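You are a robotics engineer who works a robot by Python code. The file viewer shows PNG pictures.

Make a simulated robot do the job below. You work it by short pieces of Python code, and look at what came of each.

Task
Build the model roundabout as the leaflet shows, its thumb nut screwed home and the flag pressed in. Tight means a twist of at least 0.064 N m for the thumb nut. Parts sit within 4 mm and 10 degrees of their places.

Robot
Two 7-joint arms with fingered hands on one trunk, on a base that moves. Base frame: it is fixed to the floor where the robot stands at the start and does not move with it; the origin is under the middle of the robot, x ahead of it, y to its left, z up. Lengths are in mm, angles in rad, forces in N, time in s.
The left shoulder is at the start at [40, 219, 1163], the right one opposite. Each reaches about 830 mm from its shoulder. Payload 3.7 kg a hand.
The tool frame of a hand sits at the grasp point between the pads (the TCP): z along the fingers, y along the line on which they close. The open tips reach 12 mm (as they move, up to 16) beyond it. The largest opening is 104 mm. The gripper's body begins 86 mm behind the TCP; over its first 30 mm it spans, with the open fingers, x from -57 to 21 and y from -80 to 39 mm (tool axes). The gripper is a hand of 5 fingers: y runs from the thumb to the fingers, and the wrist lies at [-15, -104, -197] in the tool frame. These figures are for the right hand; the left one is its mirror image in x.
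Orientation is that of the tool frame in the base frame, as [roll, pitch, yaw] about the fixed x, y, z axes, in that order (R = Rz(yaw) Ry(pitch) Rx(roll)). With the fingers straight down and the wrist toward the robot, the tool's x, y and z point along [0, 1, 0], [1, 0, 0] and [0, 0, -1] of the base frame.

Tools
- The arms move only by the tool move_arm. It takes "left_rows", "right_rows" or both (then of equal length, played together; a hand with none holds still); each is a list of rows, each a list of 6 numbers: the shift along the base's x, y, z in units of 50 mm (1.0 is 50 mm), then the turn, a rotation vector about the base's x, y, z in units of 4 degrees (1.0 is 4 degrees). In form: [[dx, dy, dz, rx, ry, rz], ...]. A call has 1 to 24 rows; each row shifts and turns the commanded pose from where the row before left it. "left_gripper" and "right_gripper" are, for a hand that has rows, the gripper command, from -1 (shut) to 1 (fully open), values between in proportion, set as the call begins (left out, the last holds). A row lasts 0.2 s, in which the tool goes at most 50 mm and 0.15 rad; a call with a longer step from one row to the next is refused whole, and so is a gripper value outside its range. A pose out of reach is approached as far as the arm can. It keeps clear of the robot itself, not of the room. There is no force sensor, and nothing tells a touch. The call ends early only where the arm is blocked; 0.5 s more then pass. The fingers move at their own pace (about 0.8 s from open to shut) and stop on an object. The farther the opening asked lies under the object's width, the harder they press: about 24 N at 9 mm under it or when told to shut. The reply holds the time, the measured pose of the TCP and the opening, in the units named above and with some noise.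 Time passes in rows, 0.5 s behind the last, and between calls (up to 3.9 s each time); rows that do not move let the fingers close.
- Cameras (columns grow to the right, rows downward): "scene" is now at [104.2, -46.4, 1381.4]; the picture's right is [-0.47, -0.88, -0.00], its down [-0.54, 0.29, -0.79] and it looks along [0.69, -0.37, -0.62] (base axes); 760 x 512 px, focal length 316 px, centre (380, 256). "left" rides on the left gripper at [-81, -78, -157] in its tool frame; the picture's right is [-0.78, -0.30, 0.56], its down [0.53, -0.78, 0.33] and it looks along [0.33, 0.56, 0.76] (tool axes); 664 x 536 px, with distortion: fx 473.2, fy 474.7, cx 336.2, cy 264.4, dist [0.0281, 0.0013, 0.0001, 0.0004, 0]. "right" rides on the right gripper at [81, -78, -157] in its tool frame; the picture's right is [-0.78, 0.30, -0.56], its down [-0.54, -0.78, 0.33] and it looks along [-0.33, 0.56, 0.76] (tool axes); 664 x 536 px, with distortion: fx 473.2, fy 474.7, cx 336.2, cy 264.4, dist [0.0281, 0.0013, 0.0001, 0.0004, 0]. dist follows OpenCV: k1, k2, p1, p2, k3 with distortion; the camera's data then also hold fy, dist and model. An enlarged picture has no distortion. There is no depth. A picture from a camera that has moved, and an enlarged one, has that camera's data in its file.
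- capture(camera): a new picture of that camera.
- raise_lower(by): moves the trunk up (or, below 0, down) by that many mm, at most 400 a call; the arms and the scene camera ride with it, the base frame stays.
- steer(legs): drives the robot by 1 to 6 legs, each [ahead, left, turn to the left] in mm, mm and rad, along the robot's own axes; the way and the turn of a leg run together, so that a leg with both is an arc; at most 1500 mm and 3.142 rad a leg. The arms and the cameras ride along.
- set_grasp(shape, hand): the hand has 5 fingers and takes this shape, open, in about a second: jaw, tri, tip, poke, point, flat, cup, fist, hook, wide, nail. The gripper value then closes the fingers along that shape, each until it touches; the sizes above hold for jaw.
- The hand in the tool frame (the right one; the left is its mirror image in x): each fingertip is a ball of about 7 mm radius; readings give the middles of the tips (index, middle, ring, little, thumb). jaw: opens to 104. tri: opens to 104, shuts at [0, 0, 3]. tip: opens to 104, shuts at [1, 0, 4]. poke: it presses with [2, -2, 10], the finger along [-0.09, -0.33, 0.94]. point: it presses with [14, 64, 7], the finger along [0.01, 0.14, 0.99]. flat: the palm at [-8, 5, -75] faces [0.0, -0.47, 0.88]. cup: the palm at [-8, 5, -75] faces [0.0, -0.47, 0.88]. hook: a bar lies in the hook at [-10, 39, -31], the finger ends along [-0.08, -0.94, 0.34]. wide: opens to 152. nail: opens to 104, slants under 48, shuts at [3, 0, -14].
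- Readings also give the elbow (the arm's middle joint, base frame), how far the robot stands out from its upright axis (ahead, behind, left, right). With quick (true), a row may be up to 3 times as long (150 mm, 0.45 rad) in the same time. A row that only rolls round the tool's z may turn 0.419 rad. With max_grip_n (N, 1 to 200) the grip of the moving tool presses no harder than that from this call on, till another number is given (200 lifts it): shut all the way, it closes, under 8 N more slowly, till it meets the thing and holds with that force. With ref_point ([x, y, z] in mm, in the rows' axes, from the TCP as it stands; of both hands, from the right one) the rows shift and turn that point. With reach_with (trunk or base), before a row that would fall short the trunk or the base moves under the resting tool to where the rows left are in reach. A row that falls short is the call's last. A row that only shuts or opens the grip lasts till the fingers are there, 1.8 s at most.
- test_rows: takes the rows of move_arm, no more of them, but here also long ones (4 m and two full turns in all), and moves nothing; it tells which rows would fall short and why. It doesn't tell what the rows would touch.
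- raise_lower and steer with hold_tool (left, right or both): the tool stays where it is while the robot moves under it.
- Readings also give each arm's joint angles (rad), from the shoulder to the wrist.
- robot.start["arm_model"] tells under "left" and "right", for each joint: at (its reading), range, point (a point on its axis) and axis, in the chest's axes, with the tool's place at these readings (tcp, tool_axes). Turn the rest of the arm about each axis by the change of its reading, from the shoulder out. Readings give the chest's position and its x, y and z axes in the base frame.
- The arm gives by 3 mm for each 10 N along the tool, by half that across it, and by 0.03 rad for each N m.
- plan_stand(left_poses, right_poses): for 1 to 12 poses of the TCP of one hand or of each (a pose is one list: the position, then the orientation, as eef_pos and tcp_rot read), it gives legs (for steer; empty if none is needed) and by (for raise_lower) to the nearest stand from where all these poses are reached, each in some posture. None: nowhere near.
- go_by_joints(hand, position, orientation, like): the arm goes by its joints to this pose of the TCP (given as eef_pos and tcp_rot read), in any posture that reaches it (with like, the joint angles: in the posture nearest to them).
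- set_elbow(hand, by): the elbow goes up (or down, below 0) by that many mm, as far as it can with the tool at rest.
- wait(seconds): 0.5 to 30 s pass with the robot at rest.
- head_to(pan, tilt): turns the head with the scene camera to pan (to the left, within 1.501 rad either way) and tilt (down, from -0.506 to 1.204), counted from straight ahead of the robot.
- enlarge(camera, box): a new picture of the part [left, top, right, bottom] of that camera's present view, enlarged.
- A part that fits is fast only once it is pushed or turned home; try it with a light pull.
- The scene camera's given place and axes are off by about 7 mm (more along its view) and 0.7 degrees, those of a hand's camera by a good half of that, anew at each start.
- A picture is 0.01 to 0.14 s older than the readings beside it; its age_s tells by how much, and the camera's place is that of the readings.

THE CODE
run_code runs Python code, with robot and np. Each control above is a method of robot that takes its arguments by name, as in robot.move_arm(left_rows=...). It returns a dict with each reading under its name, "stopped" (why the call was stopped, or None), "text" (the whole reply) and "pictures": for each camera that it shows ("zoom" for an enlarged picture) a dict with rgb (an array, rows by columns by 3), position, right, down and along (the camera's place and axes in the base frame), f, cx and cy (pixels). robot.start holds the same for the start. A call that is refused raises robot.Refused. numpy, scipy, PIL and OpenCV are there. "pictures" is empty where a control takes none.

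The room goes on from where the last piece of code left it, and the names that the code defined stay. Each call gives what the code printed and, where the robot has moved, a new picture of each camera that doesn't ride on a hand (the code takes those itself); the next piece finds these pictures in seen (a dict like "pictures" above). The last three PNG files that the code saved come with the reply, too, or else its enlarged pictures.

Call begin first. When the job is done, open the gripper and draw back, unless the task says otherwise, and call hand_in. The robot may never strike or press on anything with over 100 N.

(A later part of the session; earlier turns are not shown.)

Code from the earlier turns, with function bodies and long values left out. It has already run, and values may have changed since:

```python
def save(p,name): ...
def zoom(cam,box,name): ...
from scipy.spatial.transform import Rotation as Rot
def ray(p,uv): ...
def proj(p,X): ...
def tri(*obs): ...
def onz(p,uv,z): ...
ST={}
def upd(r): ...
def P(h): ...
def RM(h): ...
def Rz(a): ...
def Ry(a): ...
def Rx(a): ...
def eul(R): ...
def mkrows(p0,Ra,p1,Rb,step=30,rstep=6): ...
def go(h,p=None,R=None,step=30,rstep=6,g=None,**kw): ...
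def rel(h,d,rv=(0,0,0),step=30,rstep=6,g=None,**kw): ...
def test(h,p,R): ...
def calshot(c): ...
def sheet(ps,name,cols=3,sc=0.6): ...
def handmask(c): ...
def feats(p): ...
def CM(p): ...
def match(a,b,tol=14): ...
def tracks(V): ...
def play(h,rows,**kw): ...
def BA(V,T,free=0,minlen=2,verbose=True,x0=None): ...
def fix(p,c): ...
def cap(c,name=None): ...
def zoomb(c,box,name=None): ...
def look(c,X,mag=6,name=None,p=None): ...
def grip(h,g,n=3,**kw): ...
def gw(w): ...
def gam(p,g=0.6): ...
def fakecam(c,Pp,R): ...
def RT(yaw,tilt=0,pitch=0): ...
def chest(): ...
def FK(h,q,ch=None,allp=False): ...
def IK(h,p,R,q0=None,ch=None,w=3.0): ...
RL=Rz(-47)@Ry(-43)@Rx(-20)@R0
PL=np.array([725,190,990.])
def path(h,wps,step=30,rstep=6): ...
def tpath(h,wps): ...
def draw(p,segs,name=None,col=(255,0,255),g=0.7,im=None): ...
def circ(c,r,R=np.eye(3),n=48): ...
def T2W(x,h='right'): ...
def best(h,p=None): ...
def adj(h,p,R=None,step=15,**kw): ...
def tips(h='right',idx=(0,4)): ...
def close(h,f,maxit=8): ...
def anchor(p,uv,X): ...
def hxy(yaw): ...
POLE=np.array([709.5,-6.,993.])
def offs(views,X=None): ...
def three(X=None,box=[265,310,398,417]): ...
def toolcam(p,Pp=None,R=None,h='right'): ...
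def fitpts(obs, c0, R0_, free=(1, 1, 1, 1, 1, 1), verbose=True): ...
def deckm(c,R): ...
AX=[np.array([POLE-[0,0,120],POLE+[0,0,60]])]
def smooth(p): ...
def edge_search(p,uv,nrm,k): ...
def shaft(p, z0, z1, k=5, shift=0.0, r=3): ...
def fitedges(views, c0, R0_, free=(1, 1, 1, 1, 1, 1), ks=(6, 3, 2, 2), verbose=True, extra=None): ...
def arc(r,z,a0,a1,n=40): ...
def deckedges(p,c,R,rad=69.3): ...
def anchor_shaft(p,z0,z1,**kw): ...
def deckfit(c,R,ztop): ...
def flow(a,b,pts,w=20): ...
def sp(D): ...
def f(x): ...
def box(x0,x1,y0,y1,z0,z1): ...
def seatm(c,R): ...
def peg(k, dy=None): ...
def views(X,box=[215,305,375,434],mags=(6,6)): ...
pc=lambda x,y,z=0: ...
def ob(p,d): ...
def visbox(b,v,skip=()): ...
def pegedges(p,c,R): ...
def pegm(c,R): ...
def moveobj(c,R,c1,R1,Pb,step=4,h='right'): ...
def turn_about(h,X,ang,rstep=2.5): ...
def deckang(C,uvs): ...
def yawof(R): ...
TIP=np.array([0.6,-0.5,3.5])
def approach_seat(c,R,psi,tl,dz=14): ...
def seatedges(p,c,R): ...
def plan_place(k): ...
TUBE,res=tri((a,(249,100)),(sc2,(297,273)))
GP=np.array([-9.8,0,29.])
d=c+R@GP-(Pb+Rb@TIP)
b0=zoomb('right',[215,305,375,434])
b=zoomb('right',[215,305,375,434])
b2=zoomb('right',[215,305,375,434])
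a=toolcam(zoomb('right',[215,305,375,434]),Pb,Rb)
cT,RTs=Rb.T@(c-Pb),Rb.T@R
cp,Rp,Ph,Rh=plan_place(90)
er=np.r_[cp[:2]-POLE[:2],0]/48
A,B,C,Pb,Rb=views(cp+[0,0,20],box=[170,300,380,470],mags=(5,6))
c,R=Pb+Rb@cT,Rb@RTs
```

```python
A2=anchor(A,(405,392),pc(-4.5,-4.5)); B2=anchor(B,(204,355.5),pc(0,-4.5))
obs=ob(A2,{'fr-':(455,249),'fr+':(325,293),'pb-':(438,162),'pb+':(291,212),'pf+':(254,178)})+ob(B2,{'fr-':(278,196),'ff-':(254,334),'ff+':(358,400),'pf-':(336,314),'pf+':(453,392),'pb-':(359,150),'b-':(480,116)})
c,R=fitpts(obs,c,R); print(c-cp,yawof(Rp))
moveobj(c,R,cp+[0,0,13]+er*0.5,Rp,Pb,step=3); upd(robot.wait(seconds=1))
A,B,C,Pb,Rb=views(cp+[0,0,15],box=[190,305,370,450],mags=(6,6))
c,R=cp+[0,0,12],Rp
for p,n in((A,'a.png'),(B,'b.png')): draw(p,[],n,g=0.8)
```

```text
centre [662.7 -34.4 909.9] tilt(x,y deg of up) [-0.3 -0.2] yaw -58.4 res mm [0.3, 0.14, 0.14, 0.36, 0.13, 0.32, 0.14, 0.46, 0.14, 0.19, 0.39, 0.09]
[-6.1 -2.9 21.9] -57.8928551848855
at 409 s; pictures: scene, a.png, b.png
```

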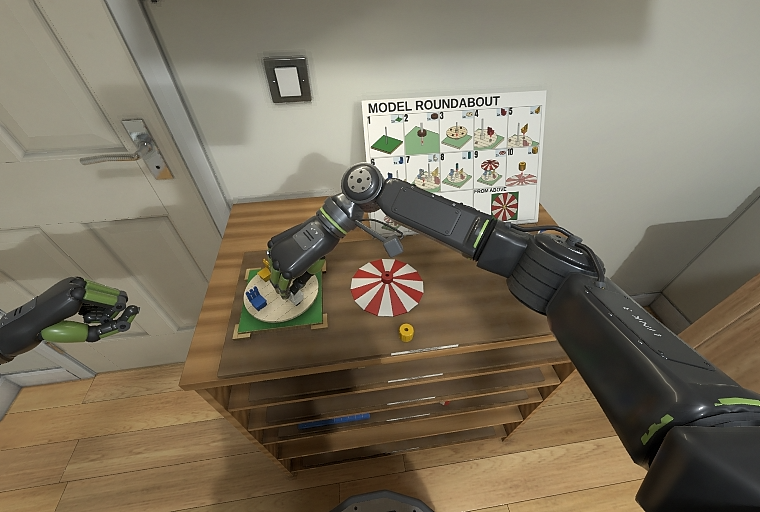

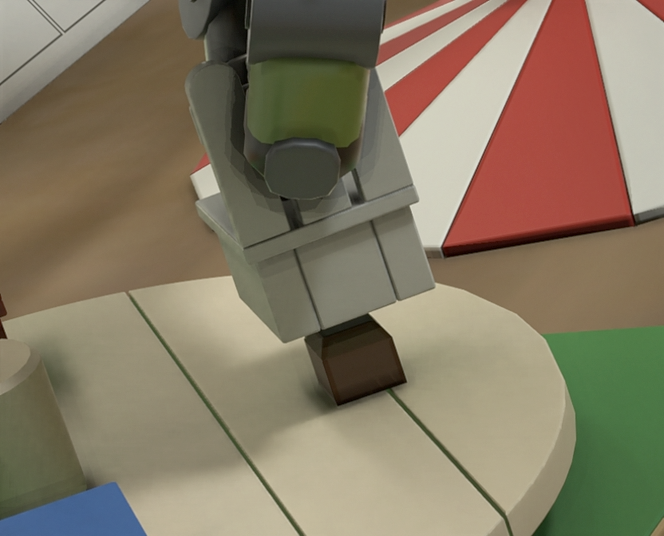

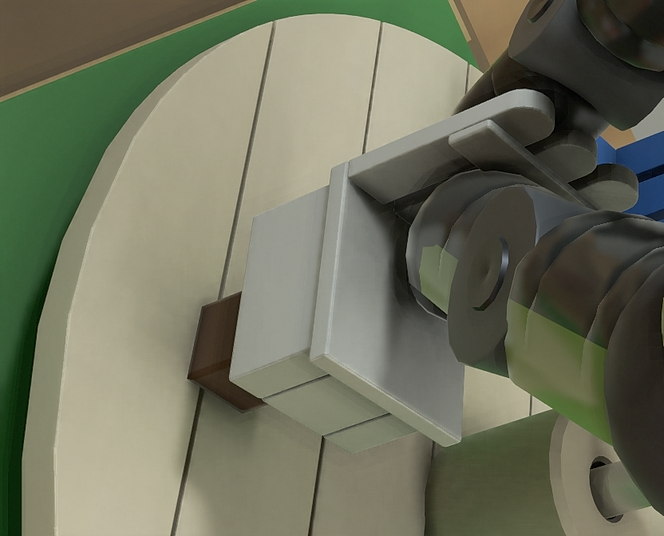

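```python
A2=anchor(A,(407,382),pc(-4.5,-4.5)); B2=anchor(B,(195,342.5),pc(0,-4.5))
obs=ob(A2,{'fr-':(436,288),'fr+':(283,342),'pb-':(415,186),'pb+':(243,248),'pf+':(195,202)})+ob(B2,{'fr-':(254,217),'ff-':(228,376),'ff+':(351,453),'pf-':(324,353),'pf+':(461,441),'pb-':(348,161),'b-':(489,119)})
c,R=fitpts(obs,c,R); print(c-cp)
c,R=fitedges([(p,seatedges(p,c,R)) for p in(A2,B2)],c,R,ks=(4,3,2)); d=c-cp; print(d)
if np.linalg.norm(d[:2])<2:
    B0=B
    rel('right',[-d[0],-d[1],10.5-d[2]],step=2); rel('right',[0,0,-6],step=1.5); upd(robot.wait(seconds=0.5))
    A1,B1,C,Pb,Rb=views(cp+[0,0,15],box=[190,305,370,450],mags=(6,6))
    fl=flow(B0,B1,[(324,353),(348,167)],25); print(fl)
    if max(abs(f_[0])+abs(f_[1]) for f_ in fl)<6:
        rel('right',[0,0,-5.5],step=1.5); upd(robot.wait(seconds=0.5))
    A,B,C,Pb,Rb=views(cp+[0,0,15],box=[190,305,370,450],mags=(6,6)); print(flow(B0,B,[(324,353),(348,167)],25))
    sheet([gam(A1),gam(A),gam(B)],'a.png',3,0.75)
```

```text
centre [668.8 -32.7 900.8] tilt(x,y deg of up) [-0.1  0.6] yaw -57.3 res mm [0.29, 0.1, 0.13, 0.29, 0.21, 0.39, 0.3, 0.36, 0.09, 0.2, 0.36, 0.13]
[-0.  -1.2 12.8]
centre [668.8 -32.6 900.6] tilt [0.  0.4] yaw -56.6 inl 0.77 291
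[-0.  -1.  12.6]
[(0, 0, 0.99), (0, 0, 0.94)]
[(1, 0, 0.97), (1, 0, 0.93)]
at 413 s; pictures: scene, a.png
```

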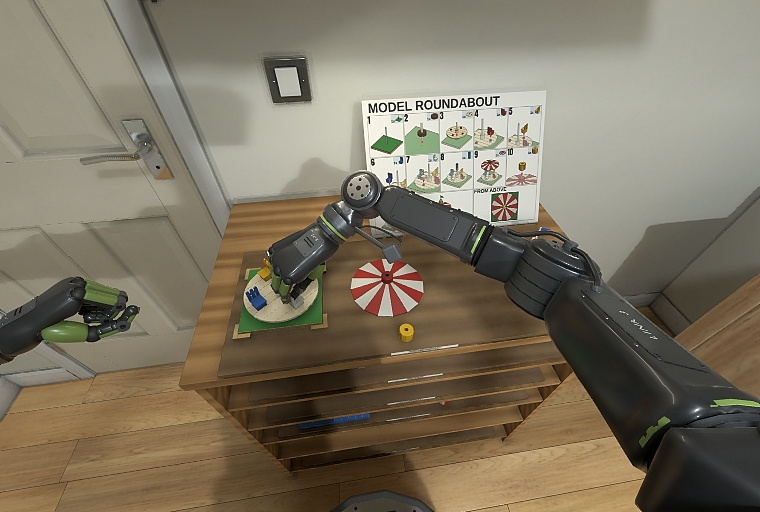

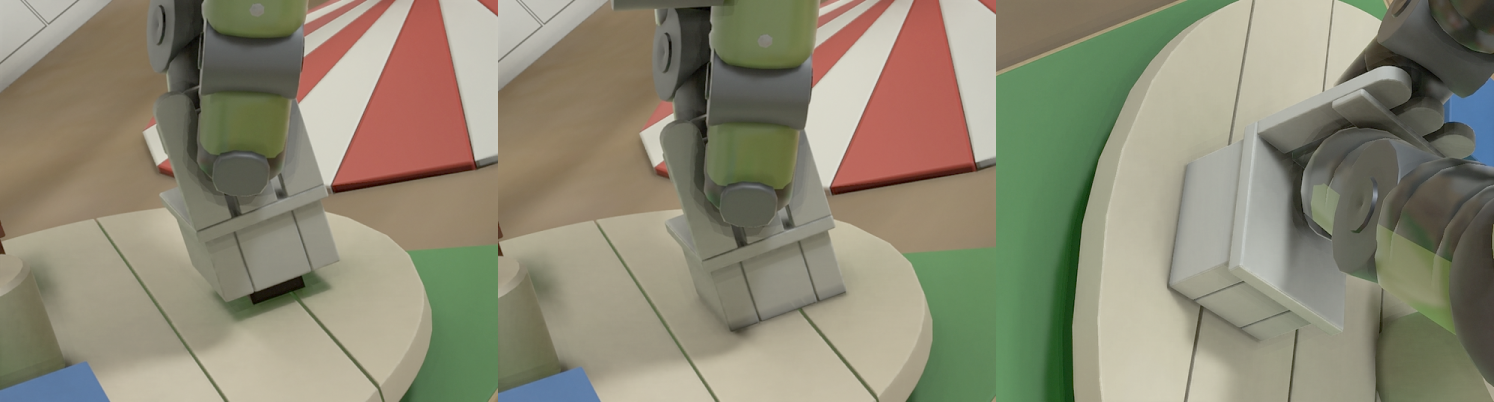

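```python
rel('right',[0,0,-2.5],step=1); rel('right',[0,0,3.5],step=1.5)
grip('right',gw(6),max_grip_n=200)
rel('right',er*2+[0,0,0.5],step=2)
rows=turn_about('right',np.array([710,-6,0.]),-50)
play('right',rows); upd(robot.wait(seconds=0.5))
grip('right',gw(15))
rel('right',[-3,0,28],step=6)
rel('right',[-40,0,55],step=15)
go('right',[600,-200,1010],RT(40,0))
go('right',[660,-450,990],RT(10,0))
upd(robot.wait(seconds=0.5))
A=look('left',POLE+[-20,0,-95],2.6,'a.png'); C=look('scene',POLE+[0,0,-90],6,'b.png');
```

```text
at 431 s; pictures: scene, a.png, b.png
```

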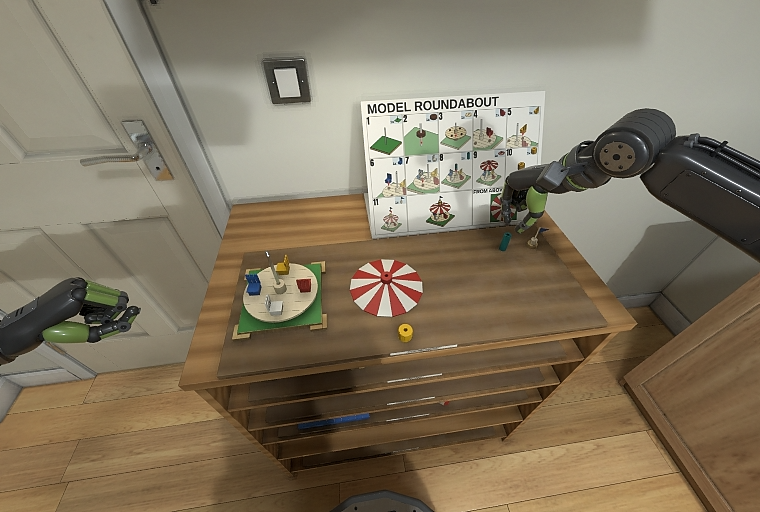

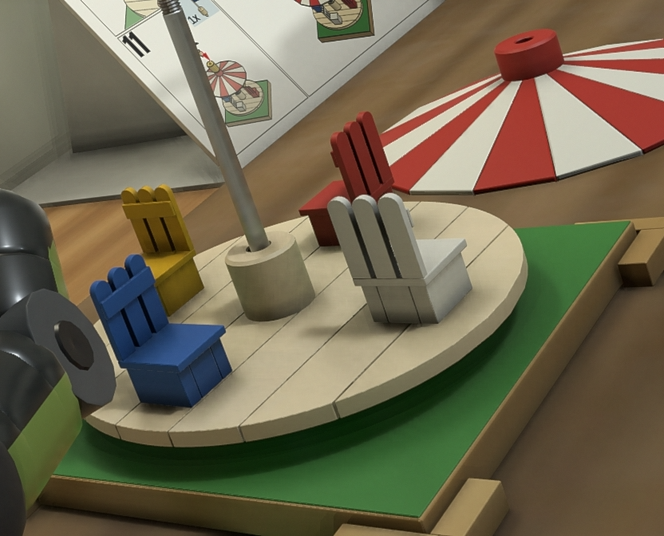

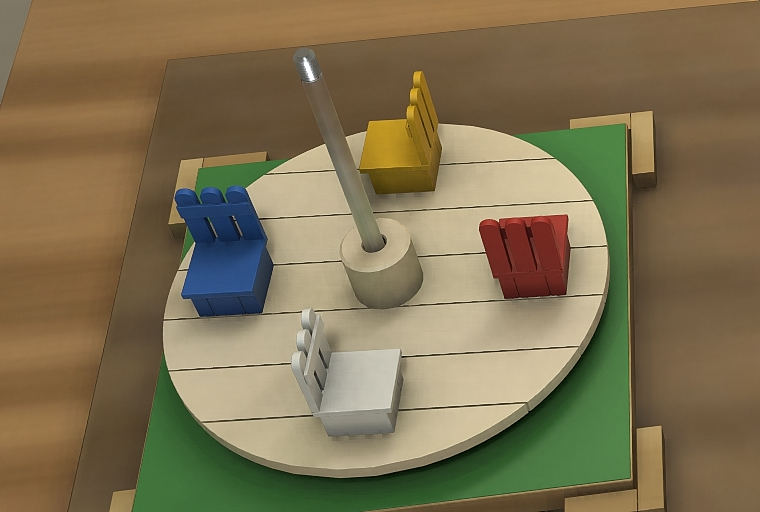

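```python
def ang(p,a,b,z):
    d=onz(p,b,z)-onz(p,a,z); return round(np.degrees(np.arctan2(d[1],d[0])),1)
print('plank',ang(C,(169,370),(580,346),888),ang(C,(164,321),(601,294),888),'base',ang(C,(371,510),(630,479),873),ang(C,(199,168),(626,124),873),ang(C,(630,479),(626,124),873))
print('white',ang(C,(331,351),(402,349),902),'blue',ang(C,(181,294),(253,291),902),'red',ang(C,(504,298),(566,295),888),'yellow',ang(C,(360,169),(428,165),902))
upd(robot.set_grasp(shape='tri',hand='right')); grip('right',gw(32))
print(ST['right_fingertips'])
Rg=RT(10,0)
go('right',TUBE+[0,0,40],Rg,step=15); upd(robot.wait(seconds=0.5))
Pb,Rb=best('right'); a=toolcam(zoomb('right',[180,280,420,474]),Pb,Rb)
draw(a,[circ(TUBE,3.5),circ(TUBE-[0,0,1],8),circ(TUBE-[0,0,45],8)],'a.png'); look('scene',TUBE+[0,0,10],6,'b.png');
```

```text
plank -102.7 -102.4 base -98.8 -98.8 -8.7
white -104.8 blue -103.8 red -103.3 yellow -102.3
[[9.4, 22.9, 4.3], [-9.3, 22.6, 4.7], [-24.9, -6.8, -55.2], [-36.1, -7.9, -61.8], [-0.6, -24.0, 3.0]]
at 436 s; pictures: scene, a.png, b.png
```

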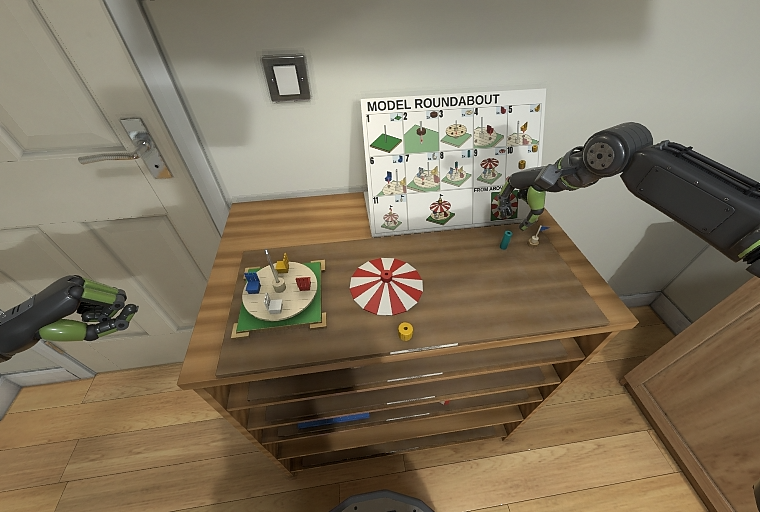

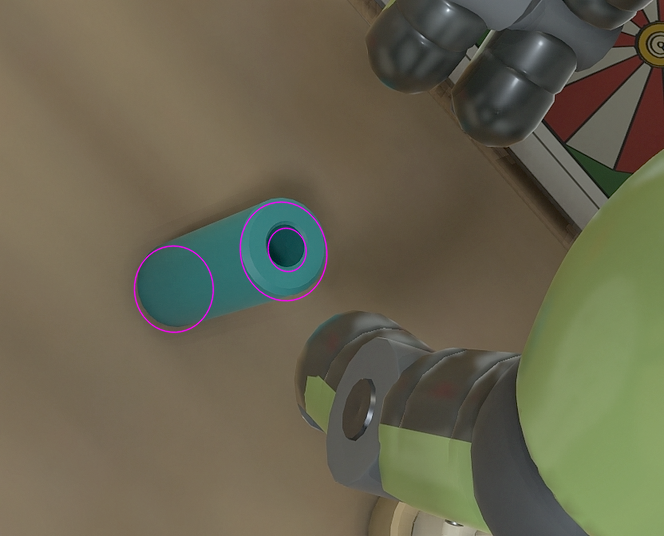

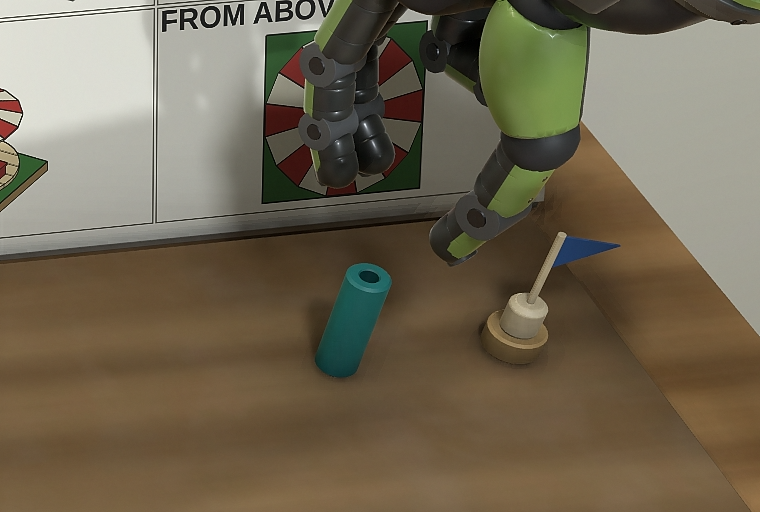

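```python
TUBE=(onz(a,(286,245),906)); print(TUBE)
rel('right',[0,0,30])
upd(robot.set_grasp(shape='tip',hand='right')); grip('right',gw(32))
Rg=RT(21,20); TIP=np.array([0.3,-0.6,3.5])
tgt=TUBE-[0,0,10]-Rg@TIP
go('right',tgt+[0,0,60],Rg)
go('left',PL,RL)
adj('right',tgt+[0,0,24],Rg,step=10); upd(robot.wait(seconds=0.5))
Pb,Rb=best('right'); a=toolcam(zoomb('right',[240,290,430,443]),Pb,Rb)
draw(a,[circ(TUBE,3.5),circ(TUBE-[0,0,1],8),circ(TUBE-[0,0,45],8)],'a.png'); look('scene',TUBE+[0,0,10],6,'b.png');
```

```text
[ 707.5 -495.7  906. ]
go: off by [-2.7 -0.6  1.3] [-0.1  0.2 -0.2]
at 444 s; pictures: scene, a.png, b.png
```

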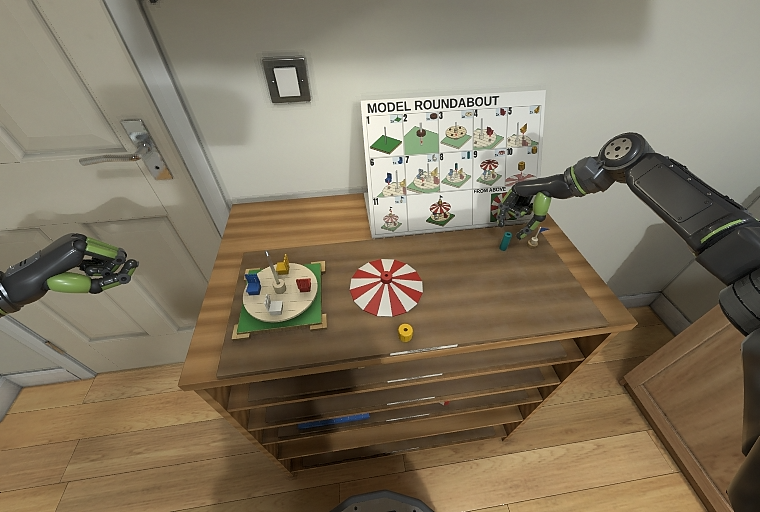

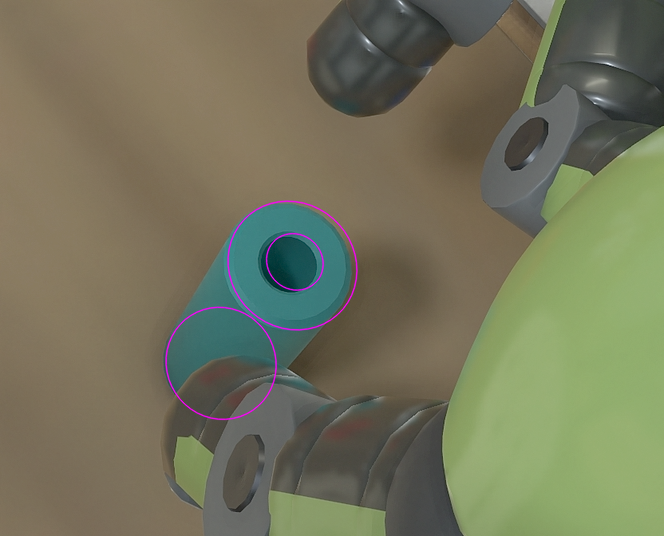

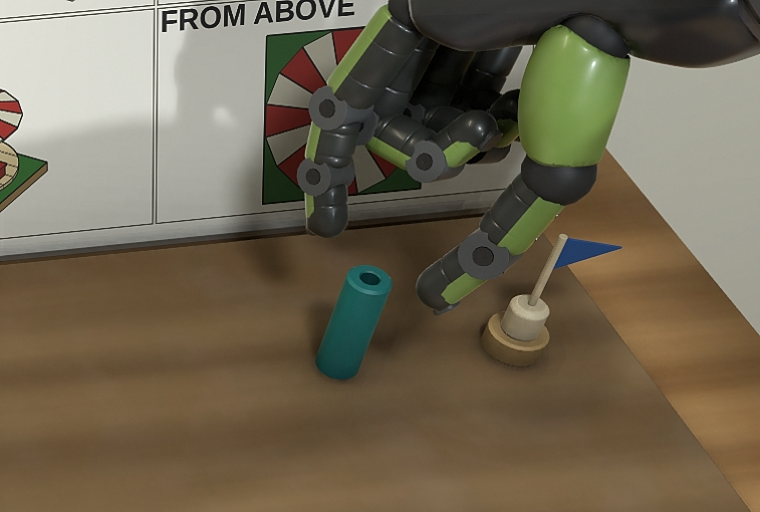

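```python
TUBE=onz(a,(290.5,262.5),906)
d=TUBE-[0,0,10]-(Pb+Rb@TIP); print(d)
rel('right',[d[0],d[1],-3],step=3); rel('right',[0,0,d[2]+3],step=5); upd(robot.wait(seconds=0.5))
Pb,Rb=best('right'); a=toolcam(zoomb('right',[255,285,415,414]),Pb,Rb)
Tt=Pb+Rb@TIP+[0,0,10]
draw(a,[circ(Tt,3.5),circ(Tt-[0,0,1],8),np.array([Pb+Rb@(TIP+[0,s_,0]) for s_ in(-25,25)])],'a.png'); look('scene',TUBE+[0,0,10],6,'b.png');
```

```text
[  1.   -0.9 -24. ]
at 446 s; pictures: scene, a.png, b.png
```

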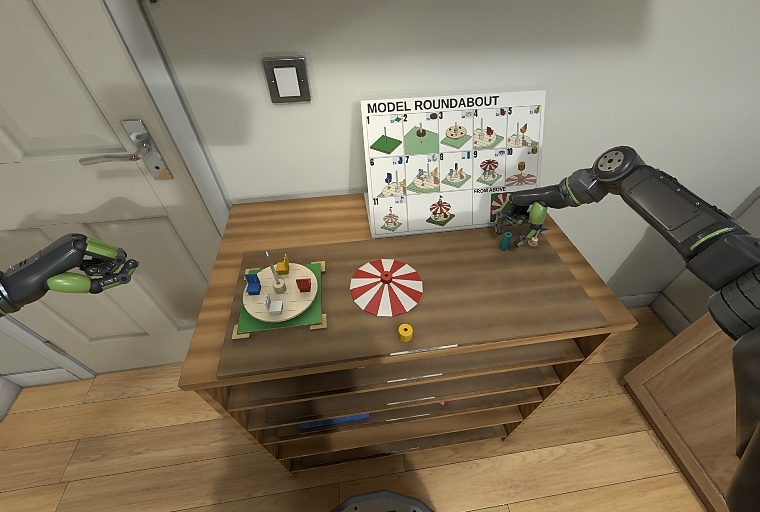

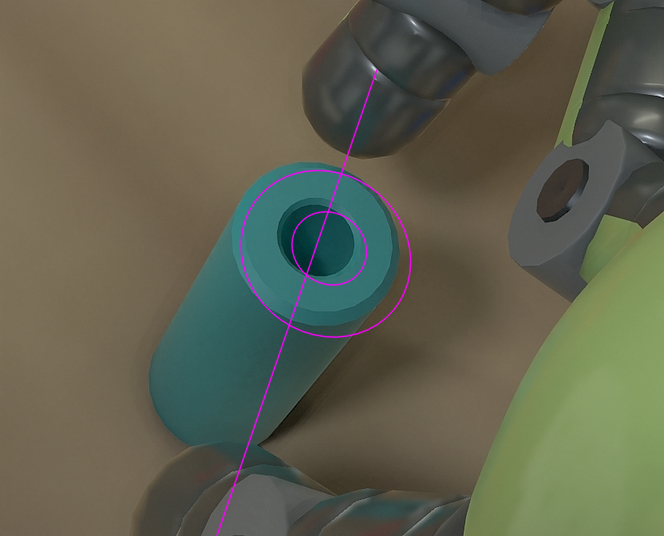

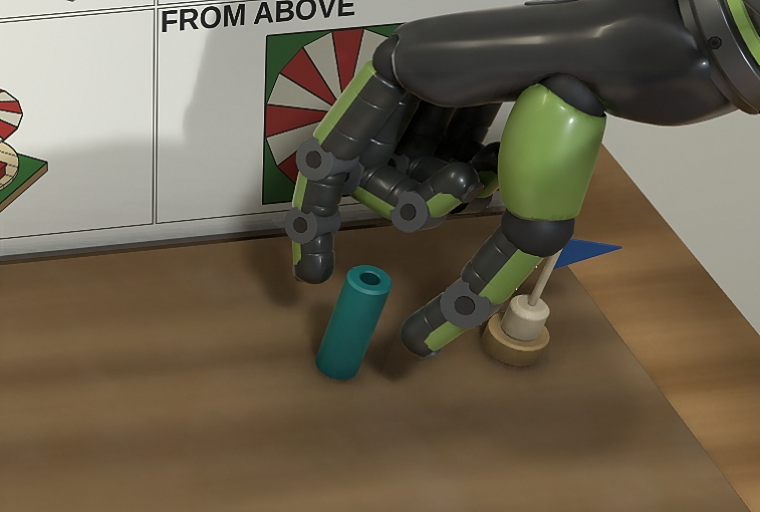

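```python
X=onz(a,(316,238),Tt[2]); d=X-Tt; print(d)
rel('right',[d[0],d[1],0],step=2); grip('right',gw(21))
b0=zoomb('right',[255,285,415,414]); s0=look('scene',TUBE+[0,0,0],6)
close('right',8)
b=zoomb('right',[255,285,415,414])
rel('right',[0,0,6],step=2); upd(robot.wait(seconds=1))
b2=zoomb('right',[255,285,415,414]); s1=look('scene',TUBE+[0,0,0],6); print(ST['right_fingertips'])
sheet([gam(b0),gam(b),gam(b2)],'a.png',3,0.75); sheet([s0,s1],'b.png',2,0.8)
```

```text
[-0.1  1.5  0. ]
grip 10.5 tips [0.9, 13.0, 4.0] [-8.6, -1.9, -58.6] [-0.1, -11.7, 2.9]
[[0.9, 13.0, 4.0], [-8.6, -1.9, -58.6], [-24.7, -4.7, -65.6], [-37.2, -5.6, -69.7], [-0.1, -11.7, 2.9]]
at 452 s; pictures: scene, a.png, b.png
```

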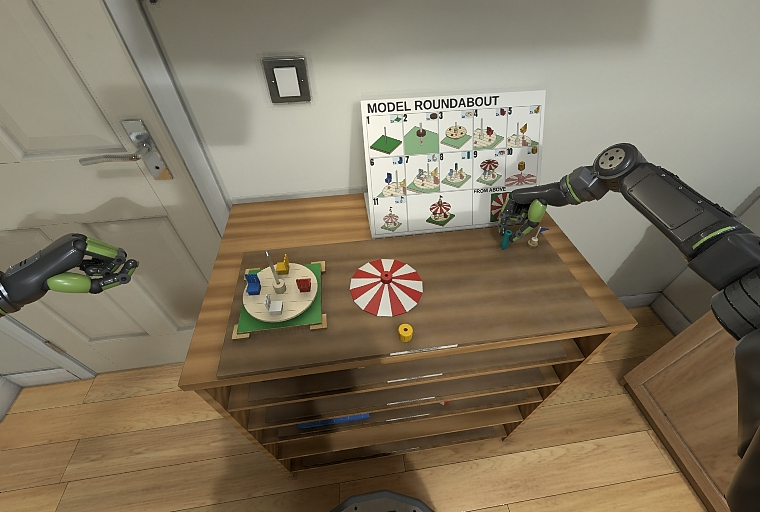

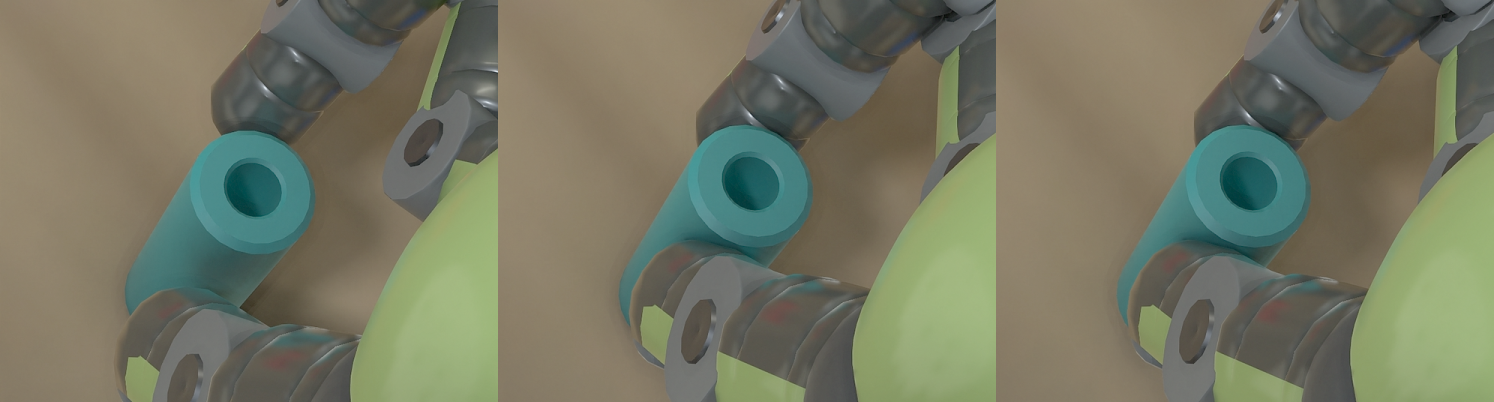

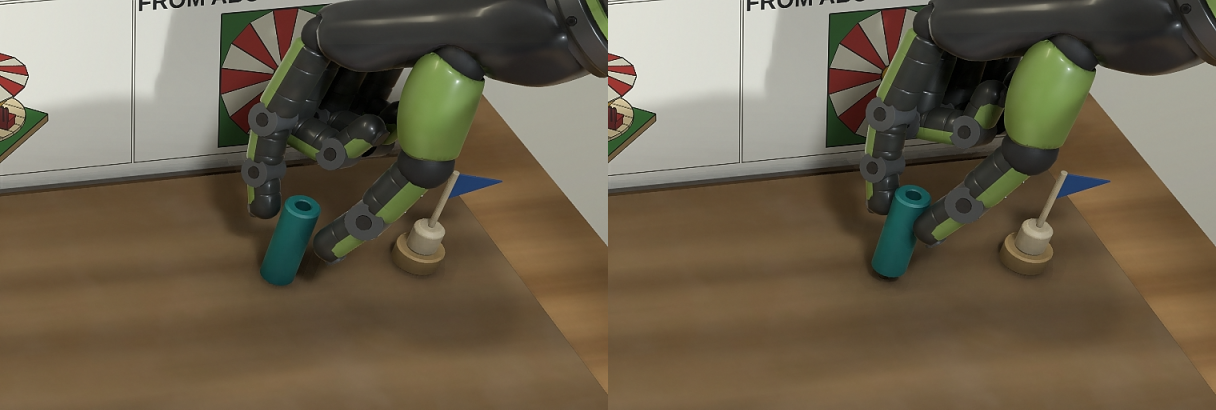

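```python
rel('right',[-10,10,150],step=12)
tg=POLE+[0,0,12+35]-Rg@TIP
go('right',tg+[0,0,10],Rg,step=20); adj('right',tg,Rg,step=5); upd(robot.wait(seconds=1))
A,B,C,Pb,Rb=views(POLE+[0,0,22],box=[255,285,415,414],mags=(4,6))
draw(A,[],'a.png');draw(C,[],'b.png');draw(B,[],'c.png');
```

```text
at 463 s; pictures: scene, a.png, b.png, c.png
```

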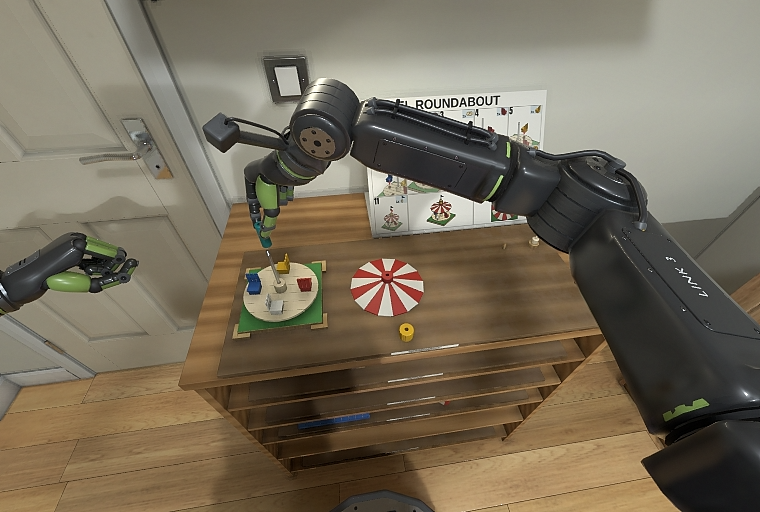

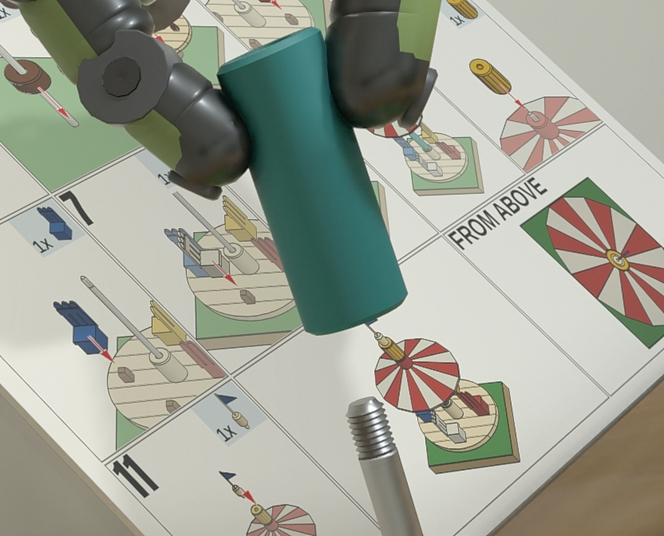

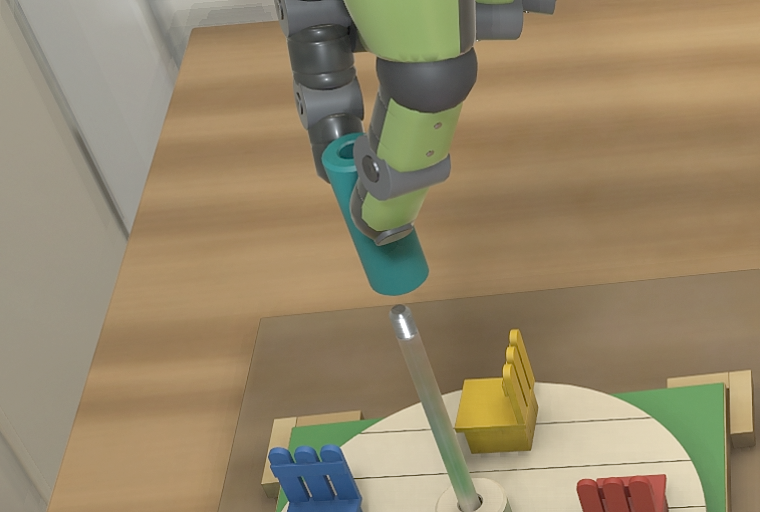

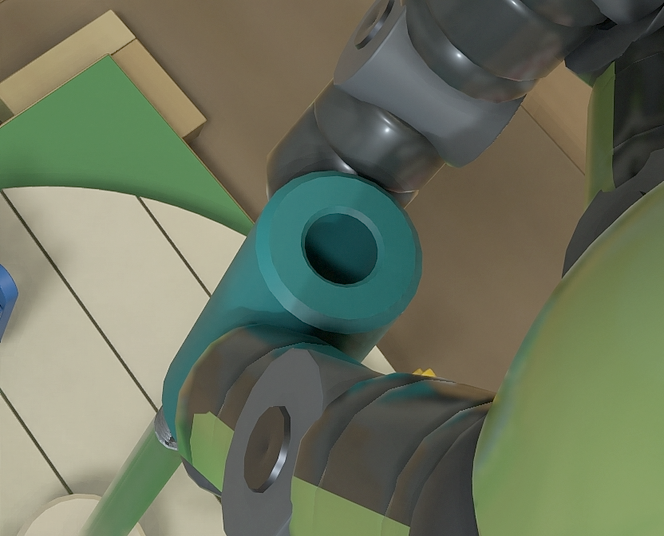

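```python
def cyledges(p,c,R,r,z0,z1,ch=0.8,ends=(1,1)):
    v=R.T@(p['position']-c); az=np.degrees(np.arctan2(v[1],v[0])); o=[]
    for s_ in(-1,1):
        a_=np.radians(az+s_*np.degrees(np.arccos(r/np.hypot(v[0],v[1])))); o.append(np.array([[r*np.cos(a_),r*np.sin(a_),z] for z in(z0+ch,z1-ch)]))
    if ends[0]: o.append(arc(r-ch*0.5,z0+ch*0.4,az-60,az+60,16))
    if ends[1]: o.append(arc(r-ch*0.5,z1-ch*0.4,az+120,az+240,16))
    return o
A2=anchor(A,(363,403),POLE); C2=anchor(C,(400,309),POLE)
c,R=fitpts([(A2,(0,0,45),(269,47)),(A2,(0,0,0),(355,313)),(C2,(0,0,45),(349,152)),(C2,(0,0,0),(399,274))],POLE+[0,0,12],np.eye(3),free=(1,1,1,1,1,0)); print(c-POLE)
c,R=fitedges([(p,cyledges(p,c,R,8,0,45)) for p in(A2,C2)],c,R,free=(1,1,1,1,1,0),ks=(4,3,2)); print(c-POLE)
def level(R):
    z=R[:,2]; ax=np.cross(z,[0,0,1]); s_=np.linalg.norm(ax)
    return Rot.from_rotvec(ax/max(s_,1e-9)*np.arcsin(s_)).as_matrix()@R
moveobj(c,R,POLE+[0,0,4],level(R),Pb,step=3); upd(robot.wait(seconds=1))
A,B,C,Pb,Rb=views(POLE+[0,0,16],box=[255,285,415,414],mags=(4,6))
draw(A,[],'a.png');draw(C,[],'b.png');
```

```text
centre [ 708.2   -9.3 1006.2] tilt(x,y deg of up) [-0.2  2.1] yaw 0.0 res mm [0.65, 0.76, 0.53, 0.57]
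[-1.3 -3.3 13.2]
centre [ 707.7   -9.2 1006. ] tilt [1.5 0.8] yaw 0.0 inl 0.82 187
[-1.8 -3.2 13. ]
at 465 s; pictures: scene, a.png, b.png
```

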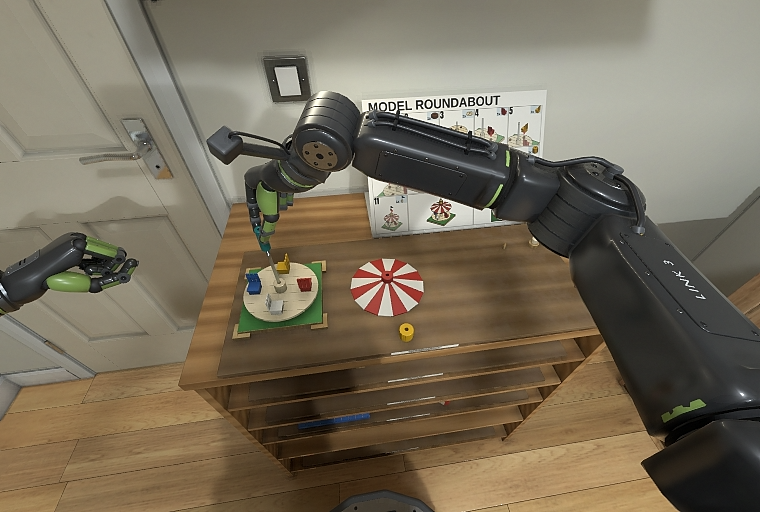

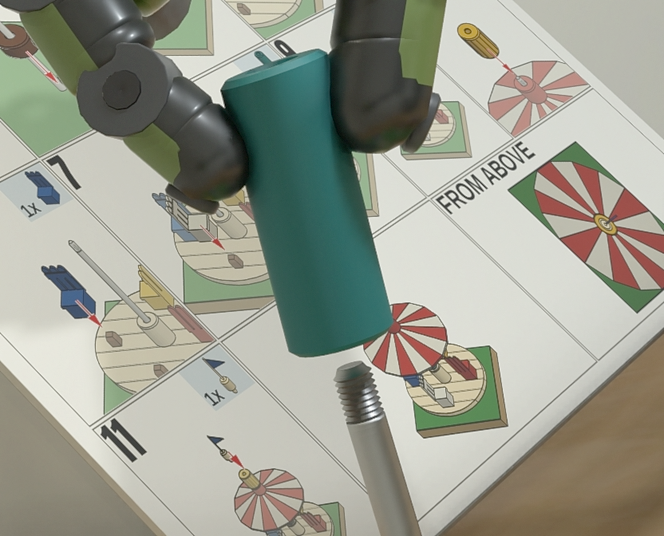

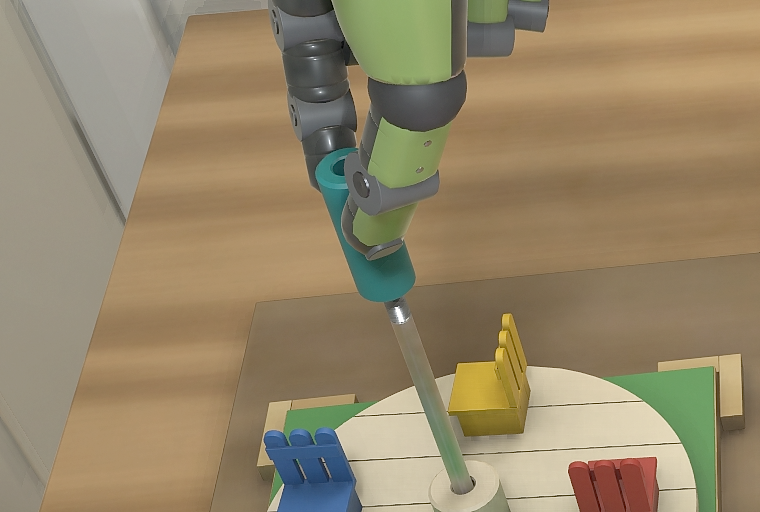

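```python
A2=anchor(A,(350,368),POLE); C2=anchor(C,(395,293),POLE); C2=anchor_shaft(C2,930,980,k=3)
c,R=fitedges([(p,cyledges(p,POLE+[0,0,4],np.eye(3),8,0,45)) for p in(A2,C2)],POLE+[0,0,4],np.eye(3),free=(1,1,1,1,1,0),ks=(6,4,3,2)); d=c-POLE; print(d)
draw(A2,[c+e@R.T for e in cyledges(A2,c,R,8,0,45)]+AX,'a.png');draw(C2,[c+e@R.T for e in cyledges(C2,c,R,8,0,45)]+AX,'b.png');
```

```text
shaft shift px [-2.48, 0.51, 0.03] inl 0.9259259259259259
centre [709.3  -5.6 997.5] tilt [-1.7 -0.9] yaw -0.0 inl 0.83 181
[-0.2  0.4  4.5]
at 465 s; pictures: a.png, b.png
```

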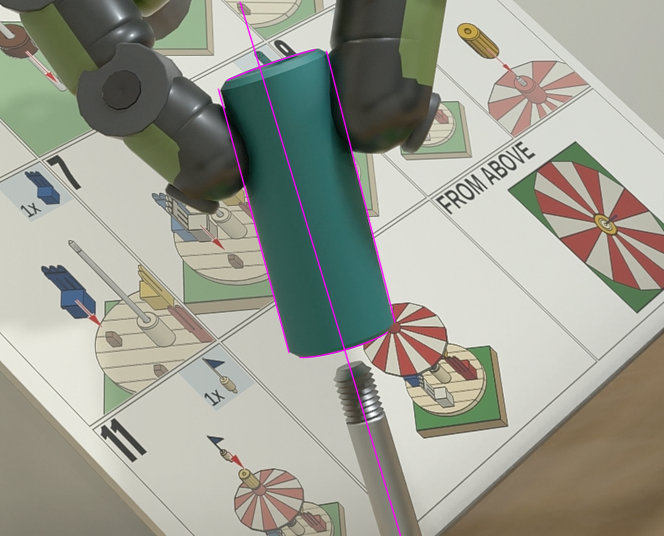

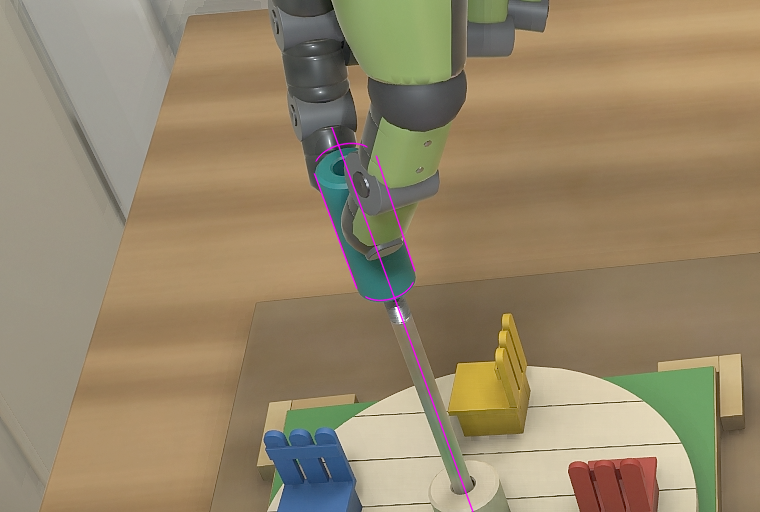

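```python
moveobj(c,R,POLE+[0,0,2],level(R),Pb,step=2); upd(robot.wait(seconds=0.5))
A,B0,C,Pb,Rb=views(POLE+[0,0,10],box=[255,285,415,414],mags=(4,6))
rel('right',[0,0,-16],step=2); upd(robot.wait(seconds=0.5))
A1,B,C1,Pb,Rb=views(POLE+[0,0,10],box=[255,285,415,414],mags=(4,6))
print(flow(B0,B,[(340,250),(200,340)],40))
sheet([A,A1,C1],'a.png',3,0.75)
```

```text
[(0, 1, 0.98), (21, -33, 0.97)]
at 469 s; pictures: scene, a.png
```

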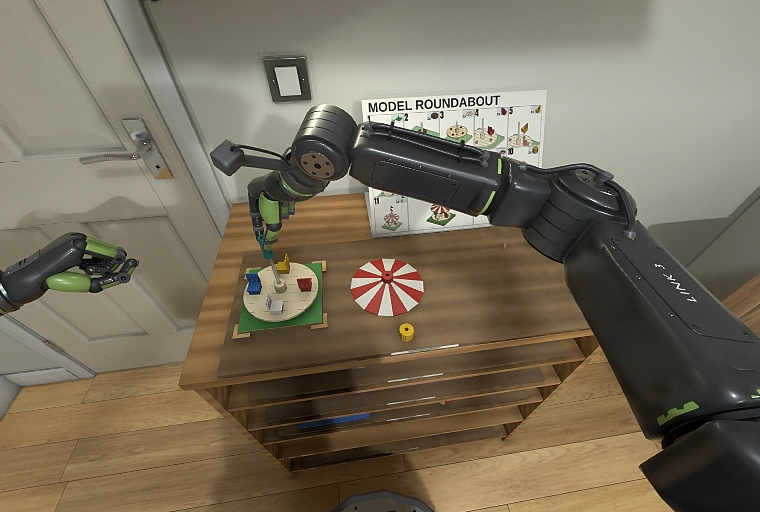

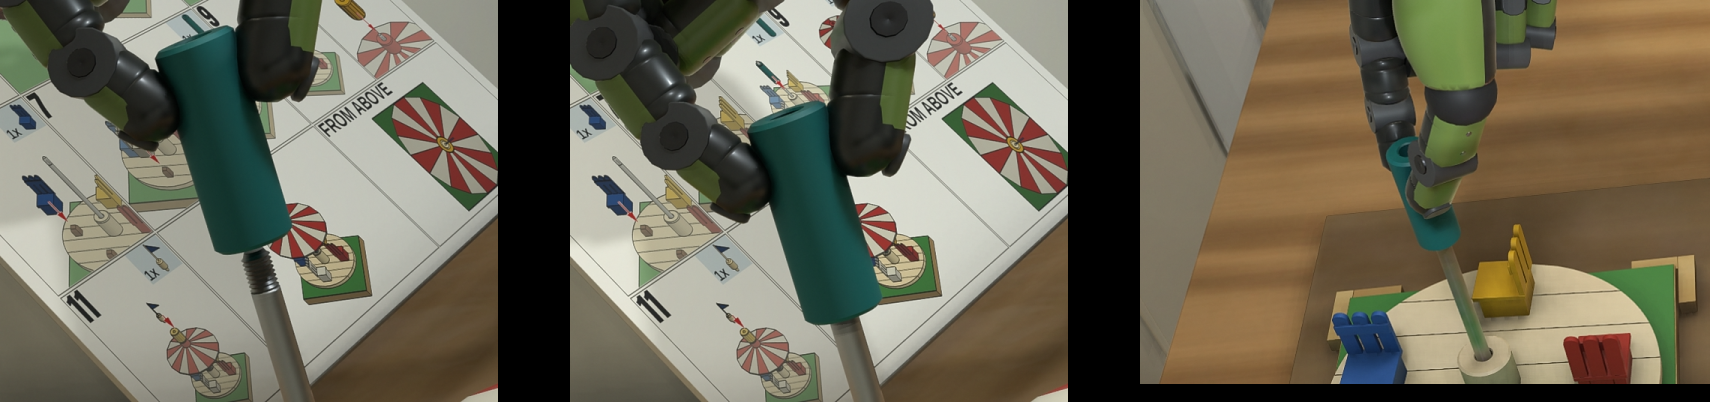

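```python
rel('right',[0,0,-35],step=4); upd(robot.wait(seconds=0.5))
B1=zoomb('right',[255,285,415,414]); print(ST['right_fingertips'])
rel('right',[0,0,-31],step=4); upd(robot.wait(seconds=0.5))
A1,B,C1,Pb,Rb=views(POLE+[0,0,-60],box=[255,285,415,414],mags=(3.5,6)); print(ST['right_fingertips'],Pb)
sheet([B1,B,A1],'a.png',3,0.75)
```

```text
[[0.8, 12.2, 3.3], [-8.6, -1.9, -58.6], [-25.6, -4.8, -66.2], [-36.1, -5.2, -70.3], [0.7, -13.3, 2.8]]
[[0.8, 12.2, 3.3], [-8.6, -1.9, -58.6], [-25.6, -4.8, -66.2], [-36.1, -5.2, -70.3], [0.7, -13.3, 2.8]] [712.4  -6.7 950.6]
at 474 s; pictures: scene, a.png
```

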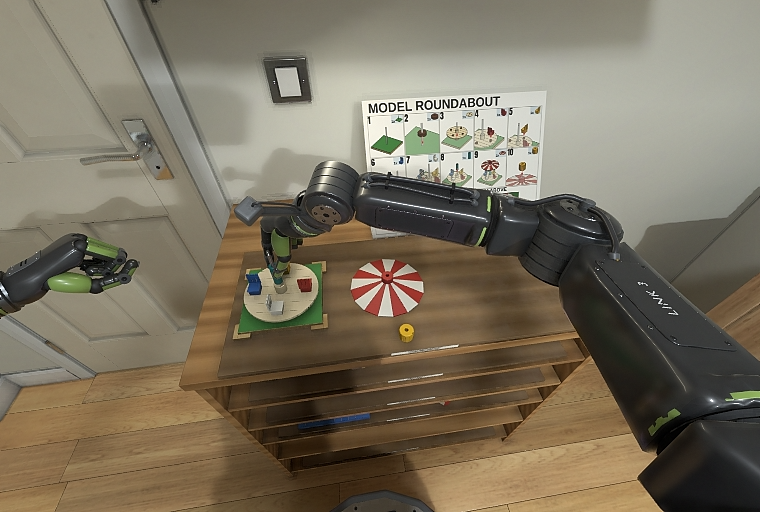

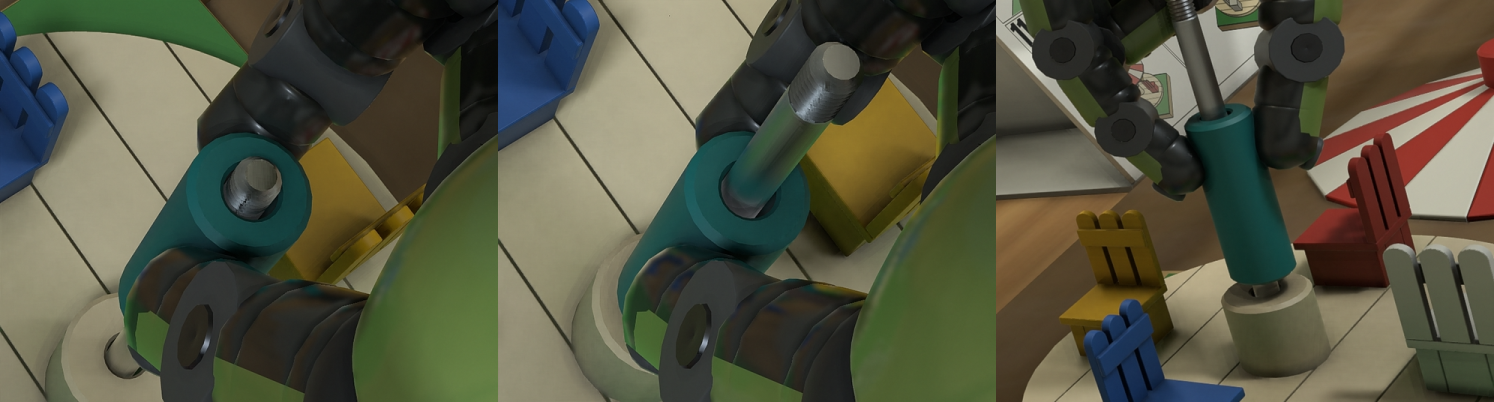

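```python
hx,hy=hxy(21)
rel('right',hx*0.4+[0,0,-5],step=1.5); upd(robot.wait(seconds=0.5))
A1=look('left',POLE+[0,0,-70],4)
grip('right',gw(30),max_grip_n=200)
rel('right',[0,0,15],step=5)
rel('right',-hx*30+[0,0,60],step=15)
go('right',[670,-215,990],RT(10,0)); upd(robot.wait(seconds=0.5))
A=look('left',POLE+[0,0,-70],4); sheet([A1,A],'a.png',2,0.9)
Pb,Rb=best('right'); RF=toolcam(cap('right'),Pb,Rb); save(RF,'b.png')
RFs=look('scene',[688,-205,875],6,'c.png')
```

```text
at 483 s; pictures: scene, a.png, b.png, c.png
```

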